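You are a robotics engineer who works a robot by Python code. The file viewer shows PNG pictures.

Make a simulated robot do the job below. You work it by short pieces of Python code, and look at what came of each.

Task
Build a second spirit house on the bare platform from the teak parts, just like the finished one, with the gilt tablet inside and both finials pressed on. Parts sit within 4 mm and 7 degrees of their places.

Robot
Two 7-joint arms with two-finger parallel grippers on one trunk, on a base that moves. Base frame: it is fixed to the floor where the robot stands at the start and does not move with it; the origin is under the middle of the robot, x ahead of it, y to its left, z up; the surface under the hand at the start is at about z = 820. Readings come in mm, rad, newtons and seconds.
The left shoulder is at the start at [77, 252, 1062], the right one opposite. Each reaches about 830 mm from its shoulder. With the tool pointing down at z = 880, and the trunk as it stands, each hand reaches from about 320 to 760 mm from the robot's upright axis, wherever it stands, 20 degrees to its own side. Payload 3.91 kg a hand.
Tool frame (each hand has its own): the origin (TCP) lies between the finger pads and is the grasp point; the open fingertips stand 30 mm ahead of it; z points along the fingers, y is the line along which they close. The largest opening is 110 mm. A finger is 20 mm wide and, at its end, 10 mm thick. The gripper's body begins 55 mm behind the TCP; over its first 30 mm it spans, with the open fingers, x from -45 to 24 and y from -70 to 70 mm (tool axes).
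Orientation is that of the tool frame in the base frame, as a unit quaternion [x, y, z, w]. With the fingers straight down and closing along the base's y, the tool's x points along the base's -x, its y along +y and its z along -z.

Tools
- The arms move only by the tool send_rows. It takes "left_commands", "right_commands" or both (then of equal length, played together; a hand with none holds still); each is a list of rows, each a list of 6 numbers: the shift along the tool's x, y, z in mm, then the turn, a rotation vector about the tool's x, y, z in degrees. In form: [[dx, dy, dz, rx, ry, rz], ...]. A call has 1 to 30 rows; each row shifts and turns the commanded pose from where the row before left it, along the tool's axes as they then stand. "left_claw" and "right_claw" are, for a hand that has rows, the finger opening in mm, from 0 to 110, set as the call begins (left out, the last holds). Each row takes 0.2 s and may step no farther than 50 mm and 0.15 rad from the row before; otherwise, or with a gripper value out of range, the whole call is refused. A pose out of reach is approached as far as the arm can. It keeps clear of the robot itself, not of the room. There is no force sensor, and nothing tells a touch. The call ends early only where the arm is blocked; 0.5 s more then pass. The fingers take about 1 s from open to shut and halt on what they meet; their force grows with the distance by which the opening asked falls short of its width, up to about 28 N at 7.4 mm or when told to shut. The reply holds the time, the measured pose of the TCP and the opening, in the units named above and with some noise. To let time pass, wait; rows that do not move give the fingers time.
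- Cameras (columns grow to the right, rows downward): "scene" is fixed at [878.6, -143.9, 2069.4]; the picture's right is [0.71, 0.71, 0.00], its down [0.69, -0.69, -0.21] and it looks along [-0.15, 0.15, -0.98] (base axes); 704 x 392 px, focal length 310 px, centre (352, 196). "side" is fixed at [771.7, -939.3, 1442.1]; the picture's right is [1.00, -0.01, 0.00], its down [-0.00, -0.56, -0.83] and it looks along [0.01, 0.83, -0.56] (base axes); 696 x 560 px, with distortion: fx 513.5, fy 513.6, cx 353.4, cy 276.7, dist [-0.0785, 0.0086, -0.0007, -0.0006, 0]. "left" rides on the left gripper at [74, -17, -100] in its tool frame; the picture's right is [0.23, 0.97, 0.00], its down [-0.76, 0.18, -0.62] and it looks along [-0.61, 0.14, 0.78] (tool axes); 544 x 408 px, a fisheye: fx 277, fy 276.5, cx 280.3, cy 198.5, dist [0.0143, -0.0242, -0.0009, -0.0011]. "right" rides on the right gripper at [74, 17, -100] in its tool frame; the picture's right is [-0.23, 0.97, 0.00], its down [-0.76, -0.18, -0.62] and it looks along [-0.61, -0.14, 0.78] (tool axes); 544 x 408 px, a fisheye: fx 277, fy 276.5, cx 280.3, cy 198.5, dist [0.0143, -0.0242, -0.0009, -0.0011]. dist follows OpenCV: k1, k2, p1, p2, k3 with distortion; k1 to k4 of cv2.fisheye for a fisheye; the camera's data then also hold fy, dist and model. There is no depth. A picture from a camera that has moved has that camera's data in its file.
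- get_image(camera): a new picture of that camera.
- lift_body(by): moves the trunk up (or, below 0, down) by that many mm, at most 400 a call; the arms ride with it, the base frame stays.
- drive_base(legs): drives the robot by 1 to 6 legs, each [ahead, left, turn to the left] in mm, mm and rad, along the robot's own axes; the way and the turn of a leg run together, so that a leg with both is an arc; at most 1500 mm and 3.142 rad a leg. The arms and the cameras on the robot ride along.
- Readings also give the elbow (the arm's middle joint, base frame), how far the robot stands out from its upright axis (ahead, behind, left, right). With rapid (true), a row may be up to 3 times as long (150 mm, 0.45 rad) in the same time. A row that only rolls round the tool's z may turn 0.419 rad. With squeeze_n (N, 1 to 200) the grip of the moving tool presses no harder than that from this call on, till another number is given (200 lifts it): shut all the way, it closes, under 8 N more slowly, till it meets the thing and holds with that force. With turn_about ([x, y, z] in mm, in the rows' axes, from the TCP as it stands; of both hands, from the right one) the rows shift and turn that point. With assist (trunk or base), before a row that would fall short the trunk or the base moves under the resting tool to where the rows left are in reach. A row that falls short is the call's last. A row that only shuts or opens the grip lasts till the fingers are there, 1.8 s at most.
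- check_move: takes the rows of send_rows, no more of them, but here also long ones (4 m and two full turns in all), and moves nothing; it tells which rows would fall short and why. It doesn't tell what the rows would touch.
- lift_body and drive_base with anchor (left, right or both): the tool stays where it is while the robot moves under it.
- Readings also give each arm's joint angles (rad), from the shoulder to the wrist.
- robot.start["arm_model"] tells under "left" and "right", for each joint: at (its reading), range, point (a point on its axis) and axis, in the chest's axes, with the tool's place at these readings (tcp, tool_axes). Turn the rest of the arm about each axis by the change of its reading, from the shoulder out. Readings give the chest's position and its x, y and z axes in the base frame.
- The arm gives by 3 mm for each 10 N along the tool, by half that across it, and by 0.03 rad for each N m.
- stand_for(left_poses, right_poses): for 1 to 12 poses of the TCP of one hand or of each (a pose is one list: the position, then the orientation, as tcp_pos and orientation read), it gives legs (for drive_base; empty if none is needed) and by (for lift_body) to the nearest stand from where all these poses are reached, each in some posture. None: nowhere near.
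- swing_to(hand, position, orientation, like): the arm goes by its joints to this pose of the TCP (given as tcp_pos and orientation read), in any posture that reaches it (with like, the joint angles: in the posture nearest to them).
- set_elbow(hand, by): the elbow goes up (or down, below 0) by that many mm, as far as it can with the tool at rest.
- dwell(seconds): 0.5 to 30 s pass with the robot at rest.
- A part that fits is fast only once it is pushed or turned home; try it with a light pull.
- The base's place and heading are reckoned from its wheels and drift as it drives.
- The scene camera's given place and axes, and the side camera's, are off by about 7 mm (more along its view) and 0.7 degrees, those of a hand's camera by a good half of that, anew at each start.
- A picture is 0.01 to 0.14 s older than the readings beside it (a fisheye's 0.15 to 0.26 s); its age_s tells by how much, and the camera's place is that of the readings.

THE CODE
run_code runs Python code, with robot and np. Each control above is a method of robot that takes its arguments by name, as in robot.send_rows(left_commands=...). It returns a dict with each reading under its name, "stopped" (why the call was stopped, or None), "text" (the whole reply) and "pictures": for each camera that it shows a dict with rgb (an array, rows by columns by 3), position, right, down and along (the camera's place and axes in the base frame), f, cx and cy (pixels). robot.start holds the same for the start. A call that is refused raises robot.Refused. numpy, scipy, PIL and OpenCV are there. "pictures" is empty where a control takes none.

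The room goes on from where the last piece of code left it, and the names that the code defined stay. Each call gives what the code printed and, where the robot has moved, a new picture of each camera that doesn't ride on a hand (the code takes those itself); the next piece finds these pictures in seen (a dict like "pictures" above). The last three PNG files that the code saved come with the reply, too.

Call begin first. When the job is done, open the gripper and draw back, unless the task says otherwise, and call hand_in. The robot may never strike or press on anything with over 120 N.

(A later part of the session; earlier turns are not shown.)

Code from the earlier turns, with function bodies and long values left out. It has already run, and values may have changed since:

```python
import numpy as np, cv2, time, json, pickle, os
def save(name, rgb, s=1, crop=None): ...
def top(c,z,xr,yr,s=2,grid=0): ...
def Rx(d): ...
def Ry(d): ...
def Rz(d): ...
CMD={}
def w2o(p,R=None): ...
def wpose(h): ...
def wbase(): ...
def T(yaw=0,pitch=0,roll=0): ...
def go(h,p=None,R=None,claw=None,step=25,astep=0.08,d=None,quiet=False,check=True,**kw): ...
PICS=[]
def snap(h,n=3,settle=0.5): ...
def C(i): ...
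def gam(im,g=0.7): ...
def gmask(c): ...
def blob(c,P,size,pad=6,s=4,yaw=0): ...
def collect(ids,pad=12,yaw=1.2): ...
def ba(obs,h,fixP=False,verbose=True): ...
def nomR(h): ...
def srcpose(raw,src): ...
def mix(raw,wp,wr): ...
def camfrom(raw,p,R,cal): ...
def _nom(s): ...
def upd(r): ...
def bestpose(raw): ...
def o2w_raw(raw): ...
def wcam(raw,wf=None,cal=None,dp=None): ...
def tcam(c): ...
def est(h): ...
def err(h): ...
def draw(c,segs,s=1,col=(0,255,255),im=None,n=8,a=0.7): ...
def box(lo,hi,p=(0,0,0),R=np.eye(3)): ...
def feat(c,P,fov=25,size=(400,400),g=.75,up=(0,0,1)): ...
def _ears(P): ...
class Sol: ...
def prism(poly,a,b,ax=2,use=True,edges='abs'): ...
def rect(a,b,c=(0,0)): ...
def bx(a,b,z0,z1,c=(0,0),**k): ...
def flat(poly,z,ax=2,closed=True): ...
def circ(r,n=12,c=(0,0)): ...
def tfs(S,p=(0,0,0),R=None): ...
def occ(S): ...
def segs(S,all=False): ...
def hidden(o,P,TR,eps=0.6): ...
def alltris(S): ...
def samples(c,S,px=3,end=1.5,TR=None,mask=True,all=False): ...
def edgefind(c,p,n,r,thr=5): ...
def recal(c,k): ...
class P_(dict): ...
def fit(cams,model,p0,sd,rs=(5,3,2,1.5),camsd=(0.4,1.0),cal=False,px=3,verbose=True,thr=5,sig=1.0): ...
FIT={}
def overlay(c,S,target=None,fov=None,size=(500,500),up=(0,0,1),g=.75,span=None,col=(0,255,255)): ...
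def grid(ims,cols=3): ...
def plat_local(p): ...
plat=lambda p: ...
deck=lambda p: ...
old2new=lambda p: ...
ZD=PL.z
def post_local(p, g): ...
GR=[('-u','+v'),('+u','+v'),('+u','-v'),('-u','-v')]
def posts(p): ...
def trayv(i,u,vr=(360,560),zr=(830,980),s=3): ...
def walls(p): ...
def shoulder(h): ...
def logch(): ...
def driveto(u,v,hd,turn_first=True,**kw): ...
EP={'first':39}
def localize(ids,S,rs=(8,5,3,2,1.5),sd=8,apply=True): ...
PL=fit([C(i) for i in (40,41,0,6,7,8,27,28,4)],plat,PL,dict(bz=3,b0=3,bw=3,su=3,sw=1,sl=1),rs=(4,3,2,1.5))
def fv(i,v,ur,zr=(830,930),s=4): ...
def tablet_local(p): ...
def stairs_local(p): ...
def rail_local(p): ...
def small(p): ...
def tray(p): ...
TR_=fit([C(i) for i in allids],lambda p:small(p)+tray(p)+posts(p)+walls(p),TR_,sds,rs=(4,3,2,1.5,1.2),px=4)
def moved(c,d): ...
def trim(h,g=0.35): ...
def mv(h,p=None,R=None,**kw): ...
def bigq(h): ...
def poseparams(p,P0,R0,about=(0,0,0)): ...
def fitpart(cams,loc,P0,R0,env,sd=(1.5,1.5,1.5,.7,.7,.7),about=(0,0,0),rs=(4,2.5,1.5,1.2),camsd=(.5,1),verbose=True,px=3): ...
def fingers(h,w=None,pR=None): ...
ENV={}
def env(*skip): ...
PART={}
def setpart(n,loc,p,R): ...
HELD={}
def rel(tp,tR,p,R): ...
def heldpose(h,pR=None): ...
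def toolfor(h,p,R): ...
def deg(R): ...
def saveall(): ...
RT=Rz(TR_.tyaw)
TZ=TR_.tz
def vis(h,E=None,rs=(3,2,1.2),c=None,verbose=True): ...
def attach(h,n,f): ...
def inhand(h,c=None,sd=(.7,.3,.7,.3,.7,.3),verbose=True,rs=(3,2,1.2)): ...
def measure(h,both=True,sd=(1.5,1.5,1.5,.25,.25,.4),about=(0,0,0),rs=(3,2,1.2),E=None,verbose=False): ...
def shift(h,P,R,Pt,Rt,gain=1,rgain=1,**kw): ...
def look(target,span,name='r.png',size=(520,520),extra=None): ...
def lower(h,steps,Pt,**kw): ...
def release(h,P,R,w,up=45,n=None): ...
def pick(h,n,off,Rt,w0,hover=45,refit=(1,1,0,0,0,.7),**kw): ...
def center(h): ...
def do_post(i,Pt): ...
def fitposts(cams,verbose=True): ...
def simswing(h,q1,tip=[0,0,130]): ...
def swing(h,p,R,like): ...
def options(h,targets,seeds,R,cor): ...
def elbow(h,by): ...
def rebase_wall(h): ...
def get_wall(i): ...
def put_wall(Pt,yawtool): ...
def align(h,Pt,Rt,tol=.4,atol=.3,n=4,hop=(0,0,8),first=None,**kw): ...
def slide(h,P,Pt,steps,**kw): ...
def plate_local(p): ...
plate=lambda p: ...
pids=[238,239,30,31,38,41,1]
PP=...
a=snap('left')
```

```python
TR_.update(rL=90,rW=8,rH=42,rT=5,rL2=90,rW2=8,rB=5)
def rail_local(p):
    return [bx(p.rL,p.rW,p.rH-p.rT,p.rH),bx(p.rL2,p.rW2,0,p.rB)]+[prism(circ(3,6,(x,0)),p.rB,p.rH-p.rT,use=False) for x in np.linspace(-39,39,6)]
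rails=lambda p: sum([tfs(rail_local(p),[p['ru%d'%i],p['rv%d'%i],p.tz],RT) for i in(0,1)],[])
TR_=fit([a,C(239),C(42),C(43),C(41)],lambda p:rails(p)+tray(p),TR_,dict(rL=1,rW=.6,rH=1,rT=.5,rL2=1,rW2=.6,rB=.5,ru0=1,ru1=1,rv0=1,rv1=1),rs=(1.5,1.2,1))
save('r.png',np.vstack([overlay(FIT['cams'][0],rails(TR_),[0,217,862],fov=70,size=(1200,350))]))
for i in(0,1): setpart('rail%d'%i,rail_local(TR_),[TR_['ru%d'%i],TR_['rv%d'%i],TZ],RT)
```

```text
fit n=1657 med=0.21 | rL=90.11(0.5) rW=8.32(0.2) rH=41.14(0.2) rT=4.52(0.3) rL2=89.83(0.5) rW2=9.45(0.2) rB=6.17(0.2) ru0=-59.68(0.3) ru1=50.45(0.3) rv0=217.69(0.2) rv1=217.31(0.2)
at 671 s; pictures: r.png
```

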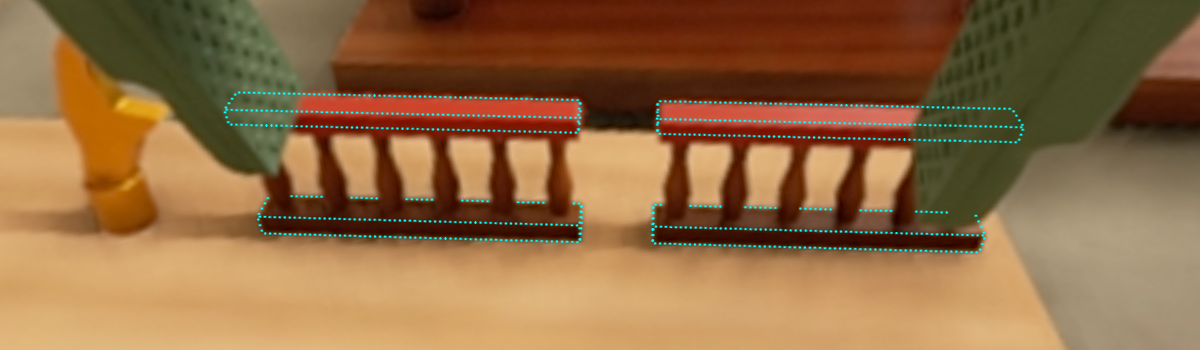

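```python
TR_.update(rT=7,rH=42,rW=9,rW2=9,rB=6)
TR_=fit([a,C(239),C(42),C(43),C(41)],lambda p:rails(p)+tray(p),TR_,dict(rL=1,rW=.6,rH=1,rT=.5,rL2=1,rW2=.6,rB=.5,ru0=1,ru1=1,rv0=1,rv1=1),rs=(1.2,1))
for i in(0,1): setpart('rail%d'%i,rail_local(TR_),[TR_['ru%d'%i],TR_['rv%d'%i],TZ],RT)
save('r.png',np.hstack([gam(top(C(i),820.5,(200,360),(100,560),1.6,20),.8) for i in (44,43,46,35)]+[gam(top(C(25),820.5,(200,360),(-200,260),1.6,20),.8)]))
```

```text
fit n=1771 med=0.16 | rL=89.80(0.4) rW=9.61(0.1) rH=40.50(0.1) rT=6.26(0.2) rL2=89.81(0.4) rW2=9.69(0.2) rB=6.22(0.2) ru0=-59.76(0.2) ru1=50.37(0.2) rv0=217.48(0.2) rv1=216.92(0.2)
at 671 s; pictures: r.png
```

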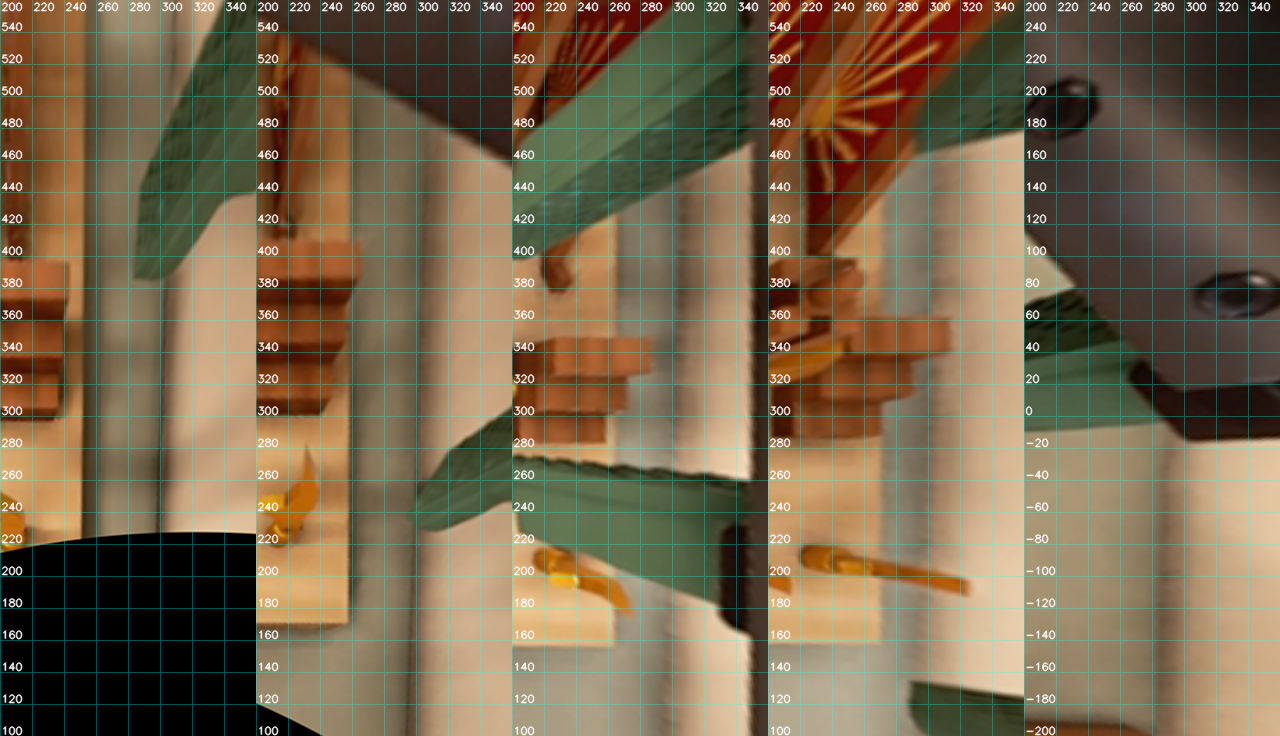

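```python
mv('left',[0,300,1020],T(250,0)); mv('left',[60,290,1020],T(90)); bigq('left')
mv('left',[200,310,1000],T(90),claw=64); bigq('left')
f=pick('left','stairs',[0,5,36],T(90),64,hover=55,refit=(1,1,0,0,0,.5))
go('left',d=[0,0,20],step=5,quiet=True); go('left',d=[-5,0,60],quiet=True); center('left')
p2,R2,t=inhand('left')
save('r.png',np.hstack([overlay(f,tfs(*PART['stairs'])+fingers('left',64,(f['tp'],f['tR'])),span=130,target=PART['stairs'][1]+[0,0,30]),overlay(t,FIT['S'],up=(0,0,-1),span=130)]))
```

```text
l q [ 2.22  1.22 -1.61  1.83 -1.48  1.69 -0.7 ] elbow [-158.57  506.4  1169.5 ]
l q [ 2.13  0.89 -1.6   1.08 -1.54  1.64 -1.11] elbow [ -85.6   420.48 1167.5 ]
vis 241 n 568 med 0.17 dp [ 0.37 -0.22  0.02  0.34  1.01 -0.4 ] vs cmd [ 0.76  0.39 -0.56] [-0.05  0.04  0.12]
fit n=570 med=0.16 | x=-0.08(0.1) y=0.02(0.1) rz=0.02(0.2)
vis 242 n 478 med 0.20 dp [ 1.24 -0.53  0.18 -0.49 -0.84  0.34] vs cmd [0.43 0.04 0.59] [-0.09 -0.    0.17]
vis 243 n 470 med 0.21 dp [ 0.85  0.01  0.08 -0.79 -0.99 -0.66] vs cmd [-0.55 -0.26 -0.08] [-0.08 -0.01 -0.3 ]
width 47.6 [-0.78 -0.1  -0.16] [ 0.02  0.   -0.12]
rel [ 4.68 -0.56 35.92] [-0.01 -0.08 -0.3 ]
fit n=197 med=0.37 | x=0.20(0.2) y=-0.11(0.2) z=-0.22(0.3) rx=-0.01(0.3) ry=-0.32(0.3) rz=-0.08(0.2)
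at 694 s; pictures: scene, side, r.png
```

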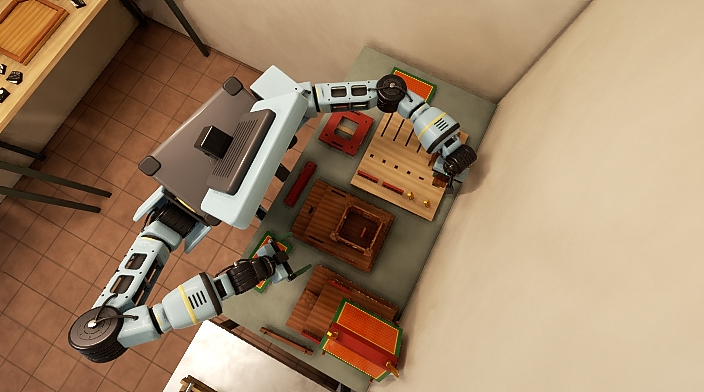

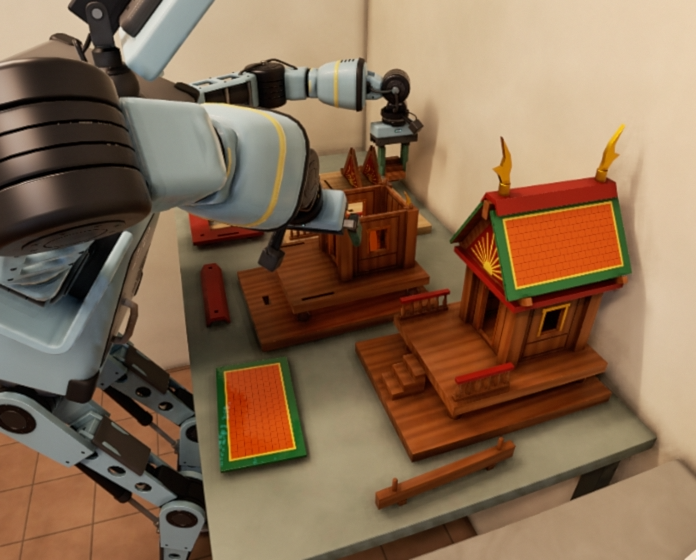

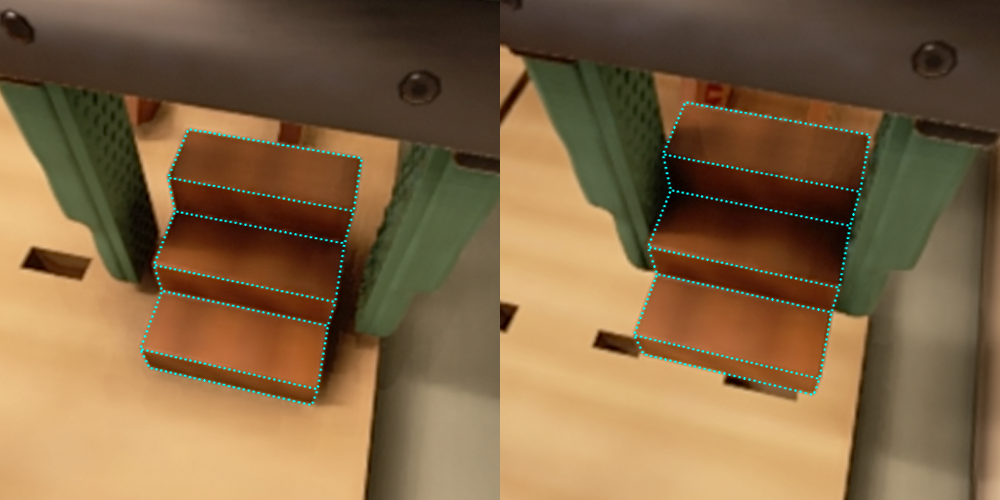

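```python
mv('left',[150,330,1000],T(90)); c=snap('left')
E=env()+tfs(occ(PART['stairs'][0]),*heldpose('left'))
p=fit([c],lambda p:tfs([flat(rect(p.a,p.b),0)],[p.u,p.v,TZ],RT)+E,dict(a=30,b=12,u=206,v=311.4),dict(a=1,b=1,u=2,v=3),rs=(4,2,1.2))
print('stairs centre',PART['stairs'][1]); save('r.png',overlay(FIT['cams'][0],FIT['S'],[206,311,TZ],span=120,size=(400,400)))
mv('left',[0,230,1080],T(45)); 
def moveto(u,v,hd,**kw):
    driveto(u,v,hd,**kw); EP['first']=len(PICS)
    for h in('left','right'): CMD[h]=w2o(*est(h))
moveto(-620,45,-15)
print(wpose('left')[0],wpose('right')[0],shoulder('left'),shoulder('right'))
mv('left',[-170,120,1030],T(0)); a=snap('left')
mv('right',[-250,-200,975],T(-305,40)); bigq('right'); b=snap('right')
localize([a['id'],b['id']],env()+tfs(occ(PART['stairs'][0]),*heldpose('left'))); print(wbase())
look([-130,0,900],350,'l.png')
```

```text
fit n=664 med=0.19 | a=30.52(0.8) b=13.11(0.5) u=206.06(0.6) v=311.95(0.3)
stairs centre [206.16 311.4  842.5 ]
drive None [203.9, -206.8, 0.081] chest [249.5, -204.1, 1157.6]
base [-623.63   47.49  -14.99]
[-122.14  252.59 1080.4 ] [-272.68 -146.11 1073.9 ] [-496.37  273.19 1148.9 ] [-628.39 -213.22 1148.95]
r q [ 2.81  0.79 -2.57  2.29 -1.26  0.27  2.97] elbow [-500.68 -483.4  1293.7 ]
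fit n=1321 med=0.17 | u=-0.30(0.3) v=-1.74(0.4) yaw=-0.00(0.1) z=-0.12(0.3)
[-623.61   49.27  -14.99]
at 706 s; pictures: scene, side, r.png, l.png
```

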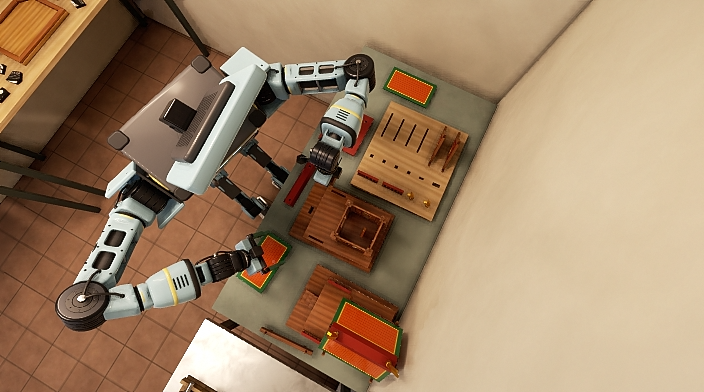

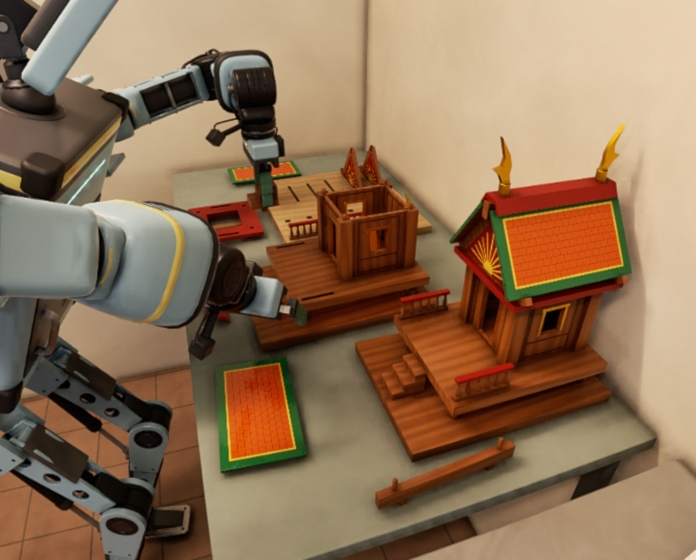

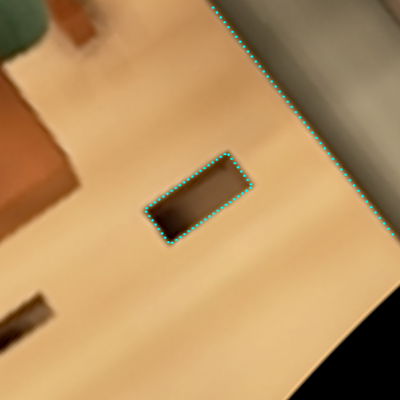

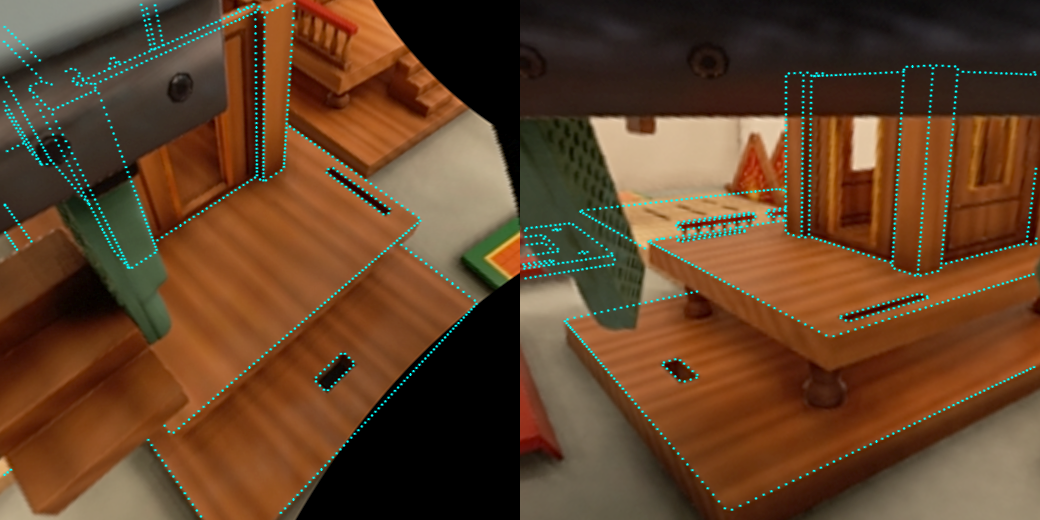

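```python
ZB=ZD+PL.bz; PL.update(sw=12.6,sl=30.6); ENV['plat']=plat(PL)
Pt=np.array([-207.7,0,ZB]); Rt=Rz(-90)
mv('left',*toolfor('left',Pt+[-5,0,100],Rt)); bigq('left')
go('left',*toolfor('left',Pt+[-4,0,30],Rt),step=10,quiet=True)
kw=dict(sd=(1.5,1.5,1.5,.3,.3,.3))
P,R=measure('left',**kw); print(P-Pt,deg(R@Rt.T))
look(Pt+[0,0,35],130)
```

```text
l q [ 2.09  0.45 -1.56  2.   -1.5   1.58 -1.33] elbow [-161.27  305.75 1163.8 ]
[-4.7  -0.33 29.33] [ 0.01 -0.   -0.12]
at 711 s; pictures: scene, side, r.png
```

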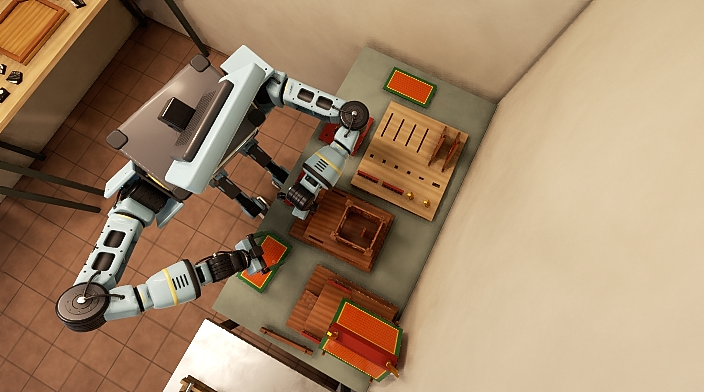

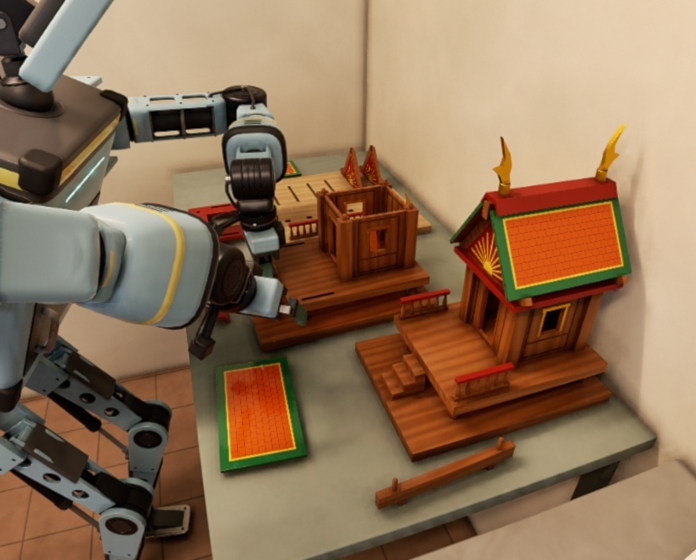

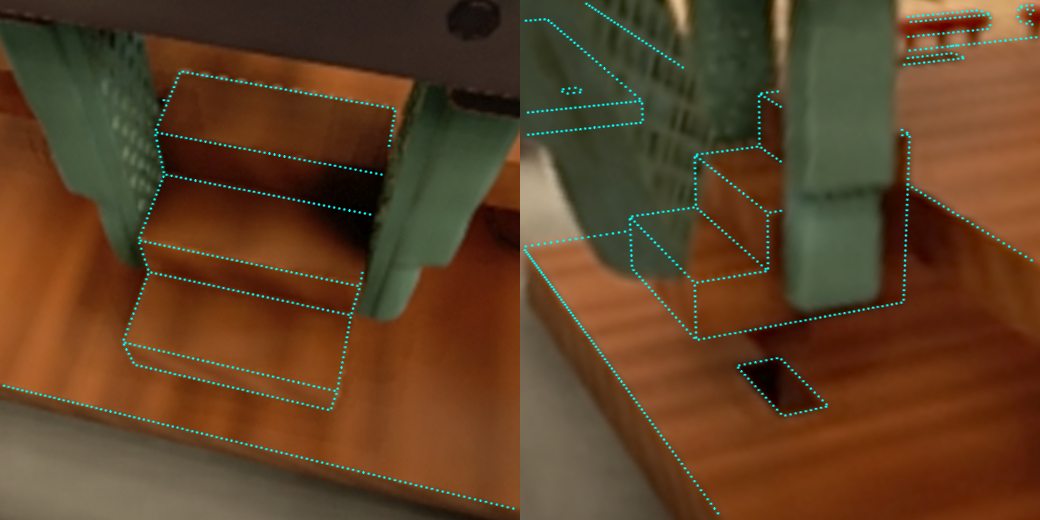

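```python
Pt=np.array([-207.9,0,ZB])
shift('left',P,R,Pt+[-1,0,27],Rt); go('left',d=[0,0,-9],quiet=True,step=3,check=False)
P,R=align('left',Pt+[0,0,18],Rt,**kw)
P,R=lower('left',[10],Pt,**kw)
if P[2]-ZB<9.5: P,R=slide('left',P,Pt,[12],**kw)
look(Pt+[0,0,35],130)
```

```text
align 250 e [-1.05 -0.06  1.28] rot [ 0.09 -0.16 -0.06] med 0.23
align 252 e [ 0.29 -0.83 -0.49] rot [-0.09  0.26  0.01] med 0.22
align 254 e [-0.3   0.12  0.55] rot [ 0.03 -0.21 -0.03] med 0.23
down 10 part [-0.58  0.17  8.68] rot [  0.13  -0.14 -90.04] err [-1.18 -0.33  0.24] [-0.01 -0.05 -0.26]
down 9.3 part [-0.23  0.11  0.61] rot [  0.08  -0.05 -90.  ] err [-0.87 -0.07  1.46] [-0.05 -0.02 -0.22]
at 723 s; pictures: scene, side, r.png
```

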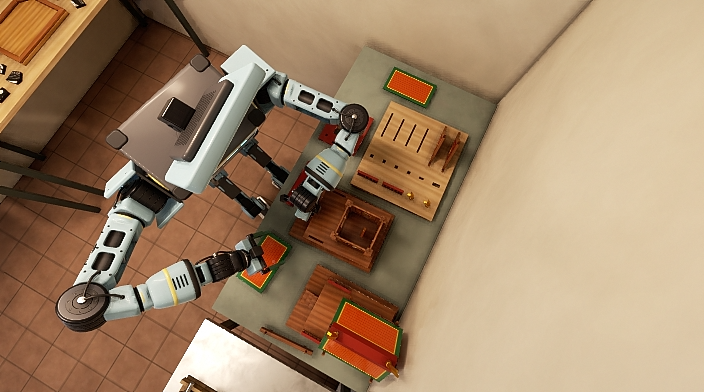

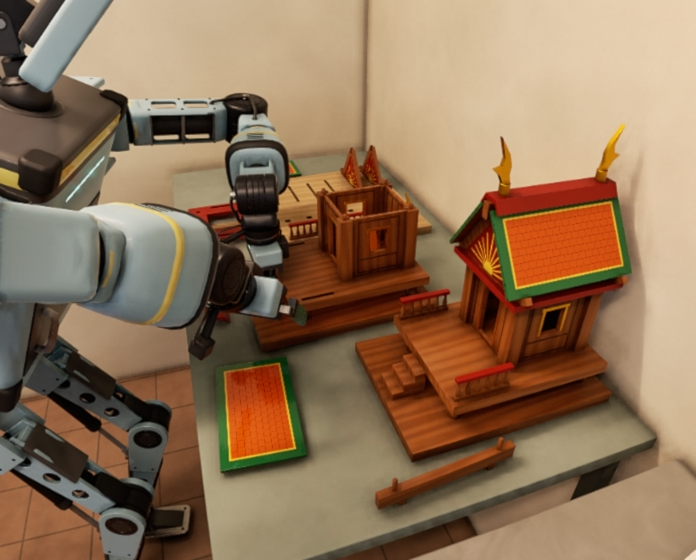

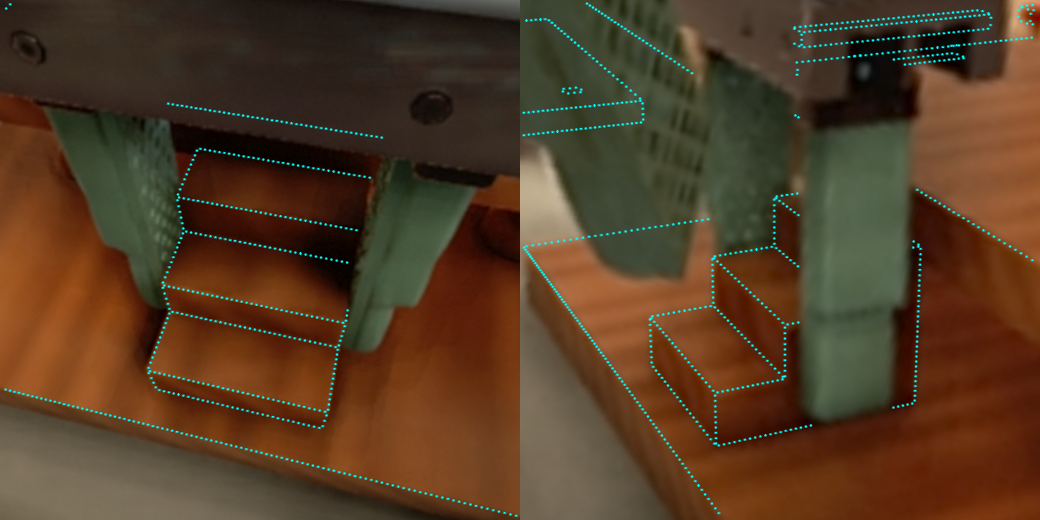

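```python
release('left',Pt,Rt,64,up=110)
def get_rail(i):
    mv('left',[-170,217,1000],T(0),claw=28)
    f=pick('left','rail%d'%i,[-12,0,33],T(0),28,hover=50,refit=(1,1,0,.3,0,.5))
    go('left',d=[0,0,18],step=5,quiet=True); go('left',d=[0,0,80],quiet=True); center('left')
    p2,R2,t=inhand('left'); 
    mv('left',[-155,217,1000])
def put_rail(Pt):
    Rt=np.eye(3); mv('left',*toolfor('left',Pt+[-8,0,65],Rt)); go('left',*toolfor('left',Pt+[0,0,35],Rt),quiet=True); go('left',d=[0,0,-17],step=6,quiet=True)
    return align('left',Pt+[0,0,18],Rt,**kw)
get_rail(1)
mv('right',[-262,-225,972],T(-312,42))
Pt=np.array([-130,-97,ZD]); Rt=np.eye(3); P,R=put_rail(Pt)
look(Pt+[0,0,20],130)
```

```text
vis 260 n 596 med 0.29 dp [-0.42 -0.58 -0.31 -0.93  0.54  0.6 ] vs cmd [-0.29 -0.72 -0.68] [-0.03  0.17 -0.09]
fit n=595 med=0.28 | x=0.44(0.2) y=0.01(0.1) rx=-0.03(0.2) rz=0.22(0.1)
vis 261 n 628 med 0.35 dp [-0.71 -0.83 -0.24 -1.77  0.15  0.24] vs cmd [ 0.37 -0.31 -0.5 ] [ 0.17 -0.12  0.17]
vis 262 n 613 med 0.37 dp [-0.46 -0.47 -0.47 -1.17  0.24 -0.04] vs cmd [ 0.25 -0.27  0.37] [ 0.12 -0.13  0.17]
width 9.3 [0.47 0.37 0.61] [ 0.11 -0.15  0.11]
rel [-11.67   0.16  33.39] [0.12 0.13 0.17]
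fit n=60 med=0.26 | x=-0.16(0.3) y=0.00(0.2) z=-0.08(0.6) rx=-0.08(0.2) ry=-0.02(0.3) rz=-0.02(0.3)
Traceback (most recent call last):
  File "code72", line 13, in <module>
    mv('right',[-262,-225,972],T(-312,42))
    ~~^^^^^^^^^^^^^^^^^^^^^^^^^^^^^^^^^^^^
RuntimeError: right hand would fall short: row 1, 2 (row 1: joint 3, 7 at its end (1 is at the shoulder); short by 7.0 mm and 0.035 rad; another posture of the arm reaches the last pose; with assist the robot looks for a place from which the rows are in reach)
at 744 s; pictures: scene, side
```

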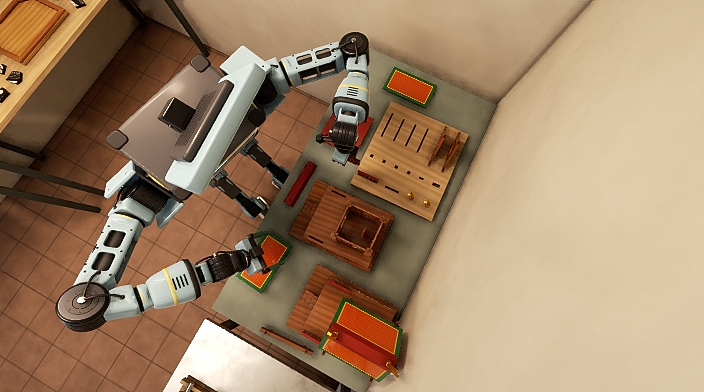

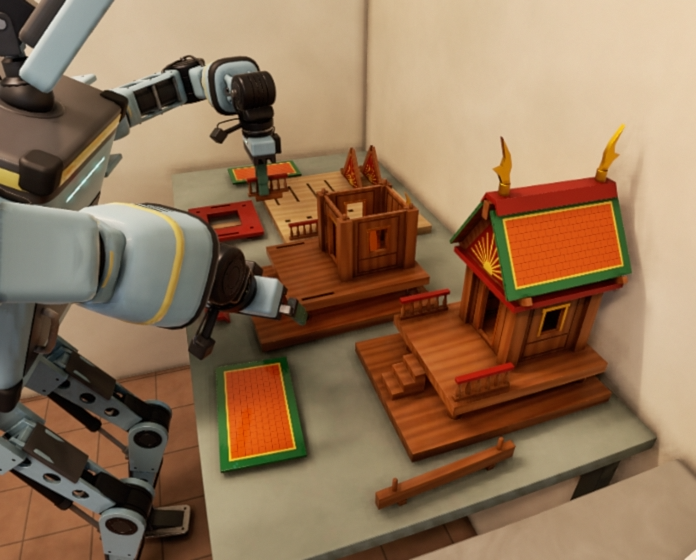

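```python
Pt=np.array([-130,-97,ZD]); Rt=np.eye(3); P,R=put_rail(Pt)
look(Pt+[0,0,20],130)
```

```text
align 264 e [-1.13  0.69  0.15] rot [ 0.19 -0.11 -0.05] med 0.22
align 266 e [-0.03 -0.73  0.29] rot [ 0.12 -0.05 -0.05] med 0.21
align 268 e [-0.37 -0.32  0.08] rot [-0.33  0.06 -0.07] med 0.21
align 270 e [ 0.8  -0.31  0.12] rot [-0.33  0.02 -0.02] med 0.22
align 272 e [-0.4   0.45  0.09] rot [0.15 0.24 0.  ] med 0.22
at 761 s; pictures: scene, side, r.png
```

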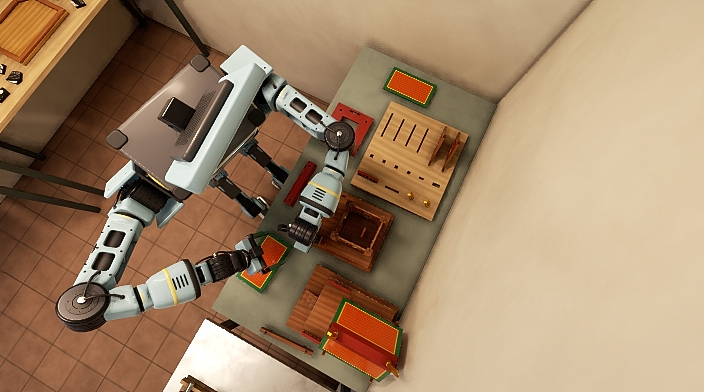

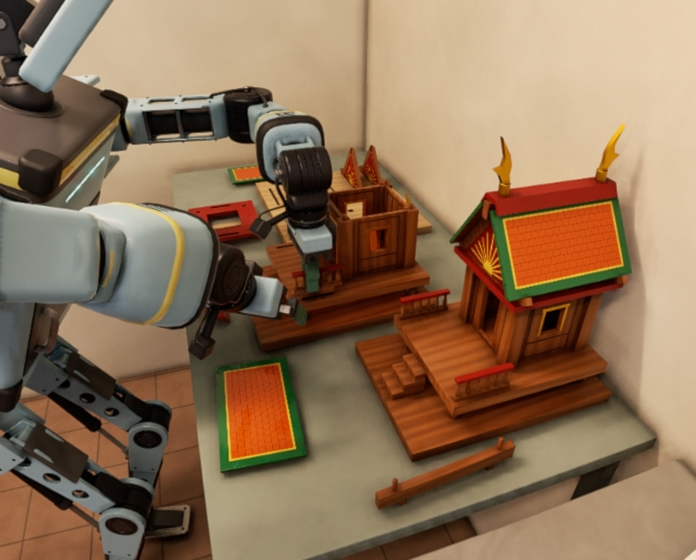

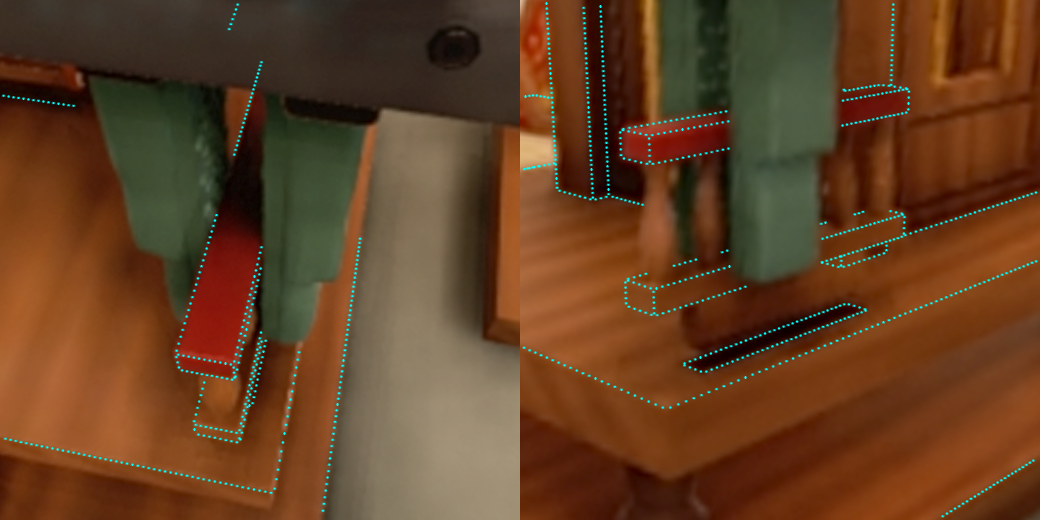

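```python
def seat(h,Pt,first=10,lim=9.5,**kw):
    P,R=lower(h,[first],Pt,**kw)
    assert P[2]-Pt[2]<lim,'not in'
    P,R=slide(h,P,Pt,[14],**kw); assert P[2]-Pt[2]<1.3
    return P,R
seat('left',Pt,**kw); look(Pt+[0,0,20],130,'l.png',size=(400,400))
release('left',Pt,Rt,28,up=0); go('left',d=[-4,0,75],quiet=True,step=10)
get_rail(0)
Pt=np.array([-130,97,ZD]); align.__defaults__=(.5,.4,3,(0,0,8),None); P,R=put_rail(Pt)
seat('left',Pt,**kw); look(Pt+[0,0,20],130,size=(400,400))
release('left',Pt,Rt,28,up=0); go('left',d=[-4,0,75],quiet=True,step=10); saveall()
```

```text
down 10 part [-0.07  0.34  8.67] rot [ 0.11  0.24 -0.07] err [-0.64  0.53  0.95] [-0.16  0.07 -0.23]
down 9.3 part [-0.04  0.35  0.17] rot [ 0.2  -0.03 -0.01] err [-0.68  0.17  1.12] [-0.07 -0.18 -0.2 ]
vis 278 n 791 med 0.22 dp [-0.92 -1.21 -0.   -1.19  1.01 -0.16] vs cmd [-0.77 -0.64  0.34] [ 0.1   0.03 -0.14]
fit n=791 med=0.22 | x=0.51(0.2) y=-0.06(0.1) rx=-0.05(0.2) rz=0.11(0.1)
vis 279 n 625 med 0.28 dp [-0.74 -0.91  0.29 -0.41  0.14  0.22] vs cmd [ 0.46 -0.2  -0.2 ] [-0.15  0.18  0.2 ]
vis 280 n 590 med 0.28 dp [-0.91 -0.95  0.14 -0.43 -0.19 -0.53] vs cmd [-0.21 -0.52 -0.02] [-0.15  0.19  0.18]
width 9.2 [ 1.05  1.02 -0.28] [-0.1   0.06 -0.44]
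rel [-12.32   0.57  32.94] [-0.15 -0.19  0.18]
fit n=59 med=0.23 | x=-0.10(0.3) y=0.02(0.2) z=-0.02(0.6) rx=-0.11(0.2) ry=0.00(0.4) rz=-0.02(0.3)
align 282 e [-0.58 -0.2  -0.19] rot [-0.05  0.13 -0.12] med 0.21
align 284 e [0.23 0.61 0.39] rot [-0.05  0.14 -0.16] med 0.22
align 286 e [0.09 0.16 0.04] rot [ 0.18 -0.31 -0.08] med 0.21
down 10 part [-0.26  0.08  8.11] rot [ 0.19 -0.37 -0.07] err [-0.59  0.83  0.03] [-0.02 -0.22 -0.35]
down 8.7 part [-0.11  0.2   0.27] rot [ 0.15 -0.27 -0.04] err [-0.47  1.59  1.02] [ 0.01 -0.16 -0.28]
at 801 s; pictures: scene, side, l.png, r.png
```

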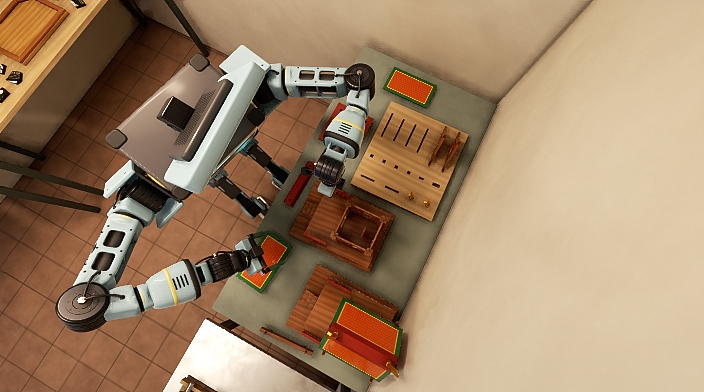

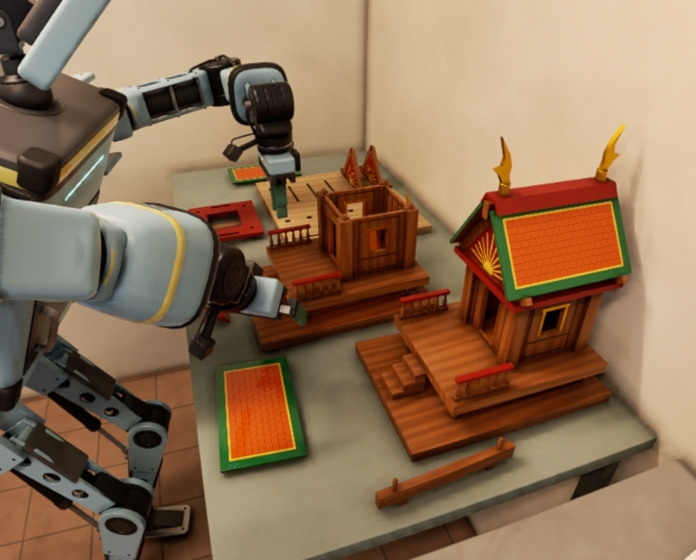

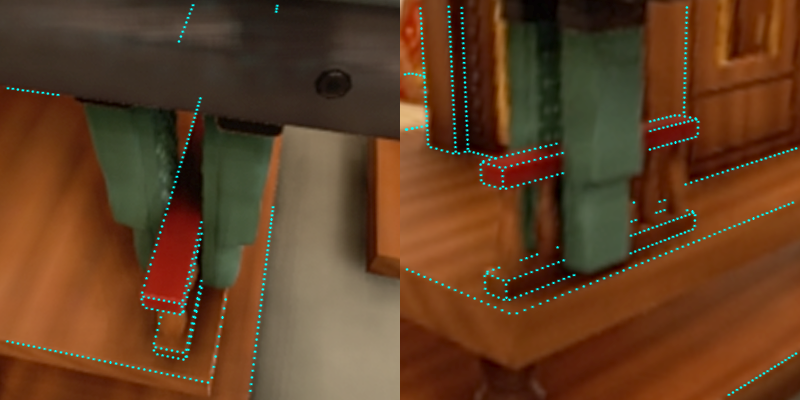

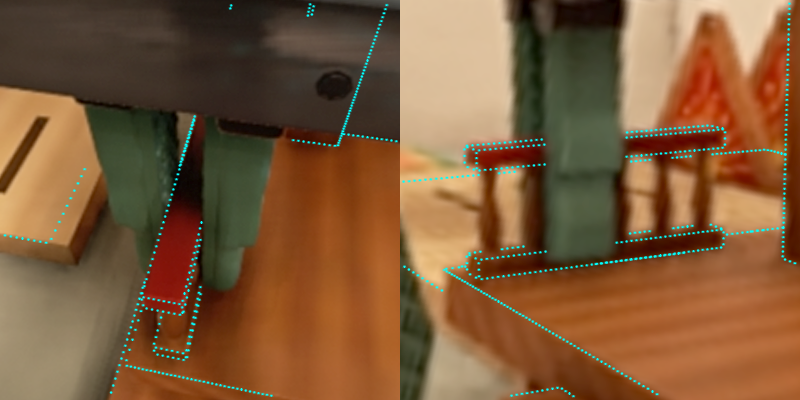

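```python
mv('left',[-180,250,1000],T(90),claw=62); mv('left',[-236,308,950],T(178)); bigq('left')
f=pick('left','plate',[-69.5,0,14],T(90),62,hover=45,refit=(1,1,.3,0,0,.5)); bigq('left')
go('left',d=[0,0,15],step=4,quiet=True); go('left',d=[0,0,45],quiet=True,step=10)
p2,R2,t=inhand('left',sd=(.7,.7,.7,1,1,.5))
save('r.png',np.hstack([overlay(f,tfs(*PART['plate'])+fingers('left',62,(f['tp'],f['tR'])),span=230,target=PART['plate'][1]+[0,-30,0]),overlay(t,FIT['S'],target=p2+R2@[-30,0,0],up=(0,0,-1),span=230)]))
```

```text
l q [ 2.04  1.55 -1.57  2.5  -1.57  1.57  1.17] elbow [-372.15  584.29 1138.9 ]
vis 292 n 553 med 0.19 dp [-0.03 -1.01  0.43  0.31  0.68 -0.96] vs cmd [-0.46 -0.31  0.69] [ 0.06 -0.02 -0.12]
fit n=552 med=0.19 | x=-0.16(0.2) y=0.01(0.2) z=-0.05(0.2) rz=-0.04(0.1)
vis 293 n 533 med 0.20 dp [-1.09 -0.87 -0.37  0.85  0.21 -0.68] vs cmd [ 0.   -0.69 -0.89] [ 0.11 -0.07 -0.07]
vis 294 n 518 med 0.20 dp [-0.96 -0.69  0.39  0.44  0.08 -1.1 ] vs cmd [-0.36  0.33  0.63] [ 0.11 -0.07 -0.07]
width 48.8 [ 0.96  0.88 -0.12] [-0.34 -0.16 -0.06]
rel [  0.28 -69.15  14.76] [-0.11 -0.07 -0.07]
l q [ 1.8   1.51 -1.72  2.44 -1.87  1.34  1.19] elbow [-363.24  577.4  1124.1 ]
fit n=438 med=0.27 | x=0.22(0.1) y=-0.28(0.1) z=-0.07(0.2) rx=0.30(0.1) ry=-0.46(0.1) rz=-0.04(0.1)
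at 820 s; pictures: scene, side, r.png
```

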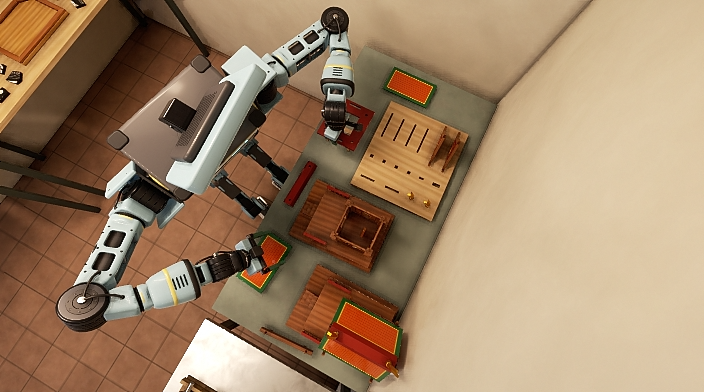

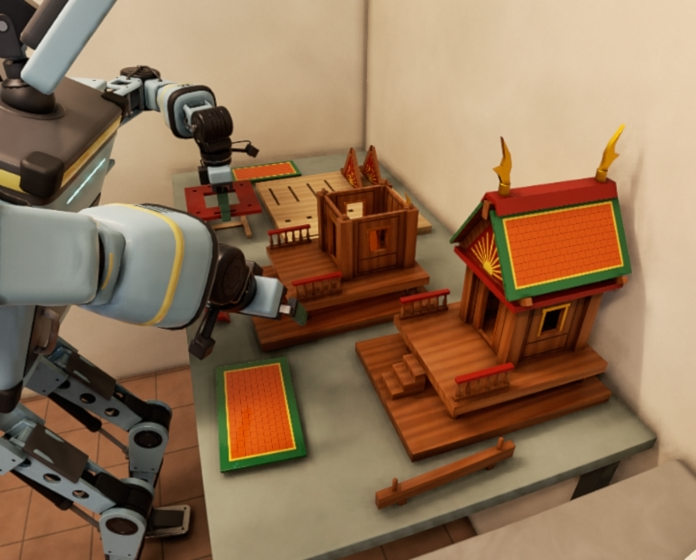

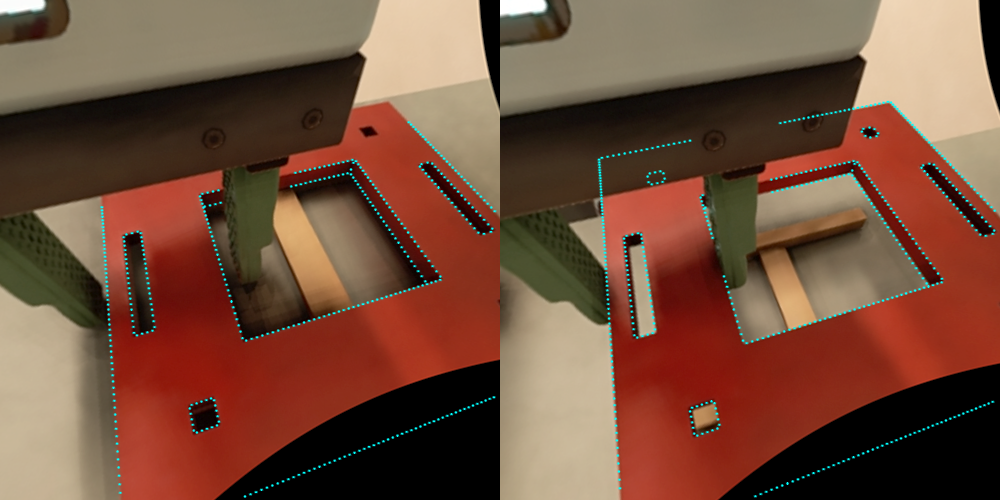

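```python
HELD['left']=('plate',p2,R2)
def tryposes(h,L,**kw):
    for p,R in L:
        try: mv(h,p,R,**kw); bigq(h); return True
        except RuntimeError as e: print(str(e)[:150])
    return False
tryposes('right',[([-170,-200,1045],T(-305,52)),([-160,-190,1050],T(-300,48)),([-160,-190,1060],T(-300,42))])
mv('left',[-200,270,980]); mv('left',[-170,230,1100],T(140)); mv('left',[-120,150,1110],T(90)); bigq('left')
Pt=np.array([0,0,ZD+124.5+10]); Rt=np.eye(3)
mv('left',*toolfor('left',Pt+[0,0,45],Rt)); go('left',*toolfor('left',Pt+[0,0,18],Rt),step=8,quiet=True); bigq('left')
kw=dict(sd=(1.5,1.5,1.5,.5,.5,.3))
P,R=measure('left',**kw); print(P-Pt,deg(R),FIT['sd'])
look(Pt+[-30,-30,0],230,size=(650,550))
```

```text
r q [ 2.51  0.92 -2.09  2.03 -0.98  0.48  2.67] elbow [-493.97 -507.33 1229.9 ]
l q [ 2.33  0.84 -1.47  1.88 -1.27  1.81 -0.21] elbow [-211.96  430.33 1217.9 ]
l q [ 2.21  0.4  -1.52  1.46 -1.41  1.71 -0.23] elbow [-168.44  289.52 1206.5 ]
[-0.89 -0.13 18.25] [-0.21  0.05 -0.11] {'x': np.float64(0.23073050798304673), 'y': np.float64(0.2314115154927228), 'z': np.float64(0.20539955237363142), 'rx': np.float64(0.10868236919517729), 'ry': np.float64(0.10001874173004123), 'rz': np.float64(0.07528353402099959)}
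at 833 s; pictures: scene, side, r.png
```

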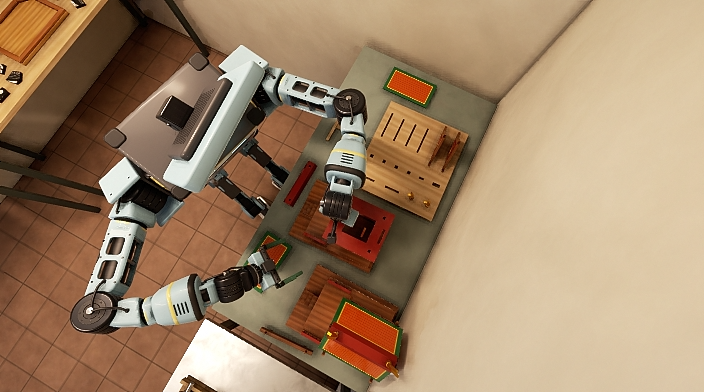

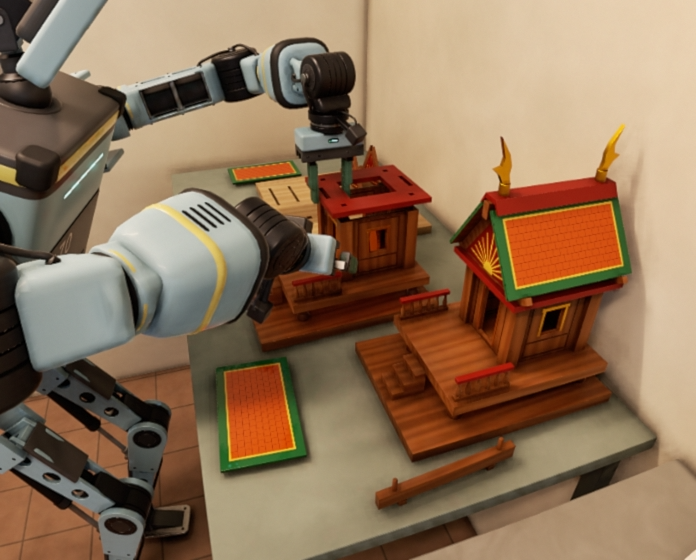

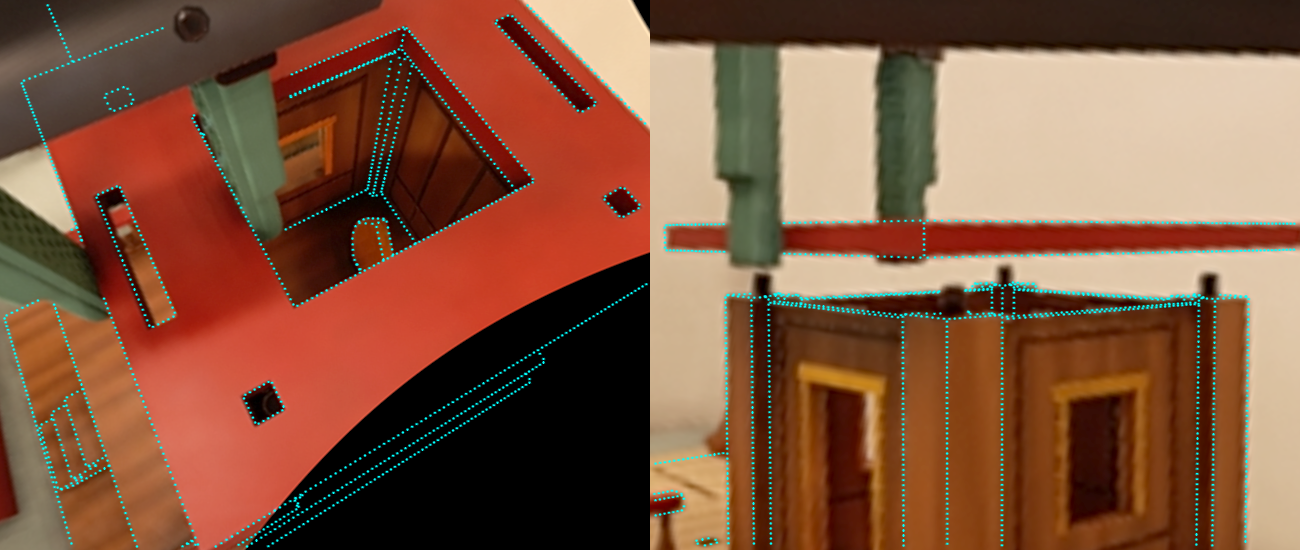

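```python
Pt=np.array([-.1,.1,ZD+134.5])
P,R=align('left',Pt+[0,0,13],Rt,tol=.35,atol=.25,n=4,first=(P,R),**kw)
P,R=lower('left',[7],Pt,**kw)
if P[2]-Pt[2]<7.2 and np.abs(deg(R)).max()<.6: P,R=slide('left',P,Pt,[10],**kw)
look(Pt+[-30,-30,0],230,size=(650,450))
```

```text
align 296 e [-0.79 -0.23  5.25] rot [-0.21  0.05 -0.11] med 0.23
align 298 e [ 0.81  0.08 -0.45] rot [-0.36  0.15 -0.14] med 0.22
align 300 e [-0.41 -0.4  -0.5 ] rot [-0.34  0.12 -0.09] med 0.22
align 302 e [ 0.07 -0.4   0.65] rot [ 0.45 -0.07 -0.15] med 0.23
align 304 e [-0.03 -0.1   0.15] rot [-0.06  0.01 -0.09] med 0.24
down 7 part [-0.21 -0.08  6.17] rot [ 0.01 -0.14 -0.06] err [-0.75  0.11  1.  ] [-0.03  0.04 -0.43]
down 6.8 part [0.14 0.22 0.54] rot [ 0.07 -0.07 -0.07] err [-0.39  0.23  2.23] [-0.02  0.07 -0.42]
at 847 s; pictures: scene, side, r.png
```

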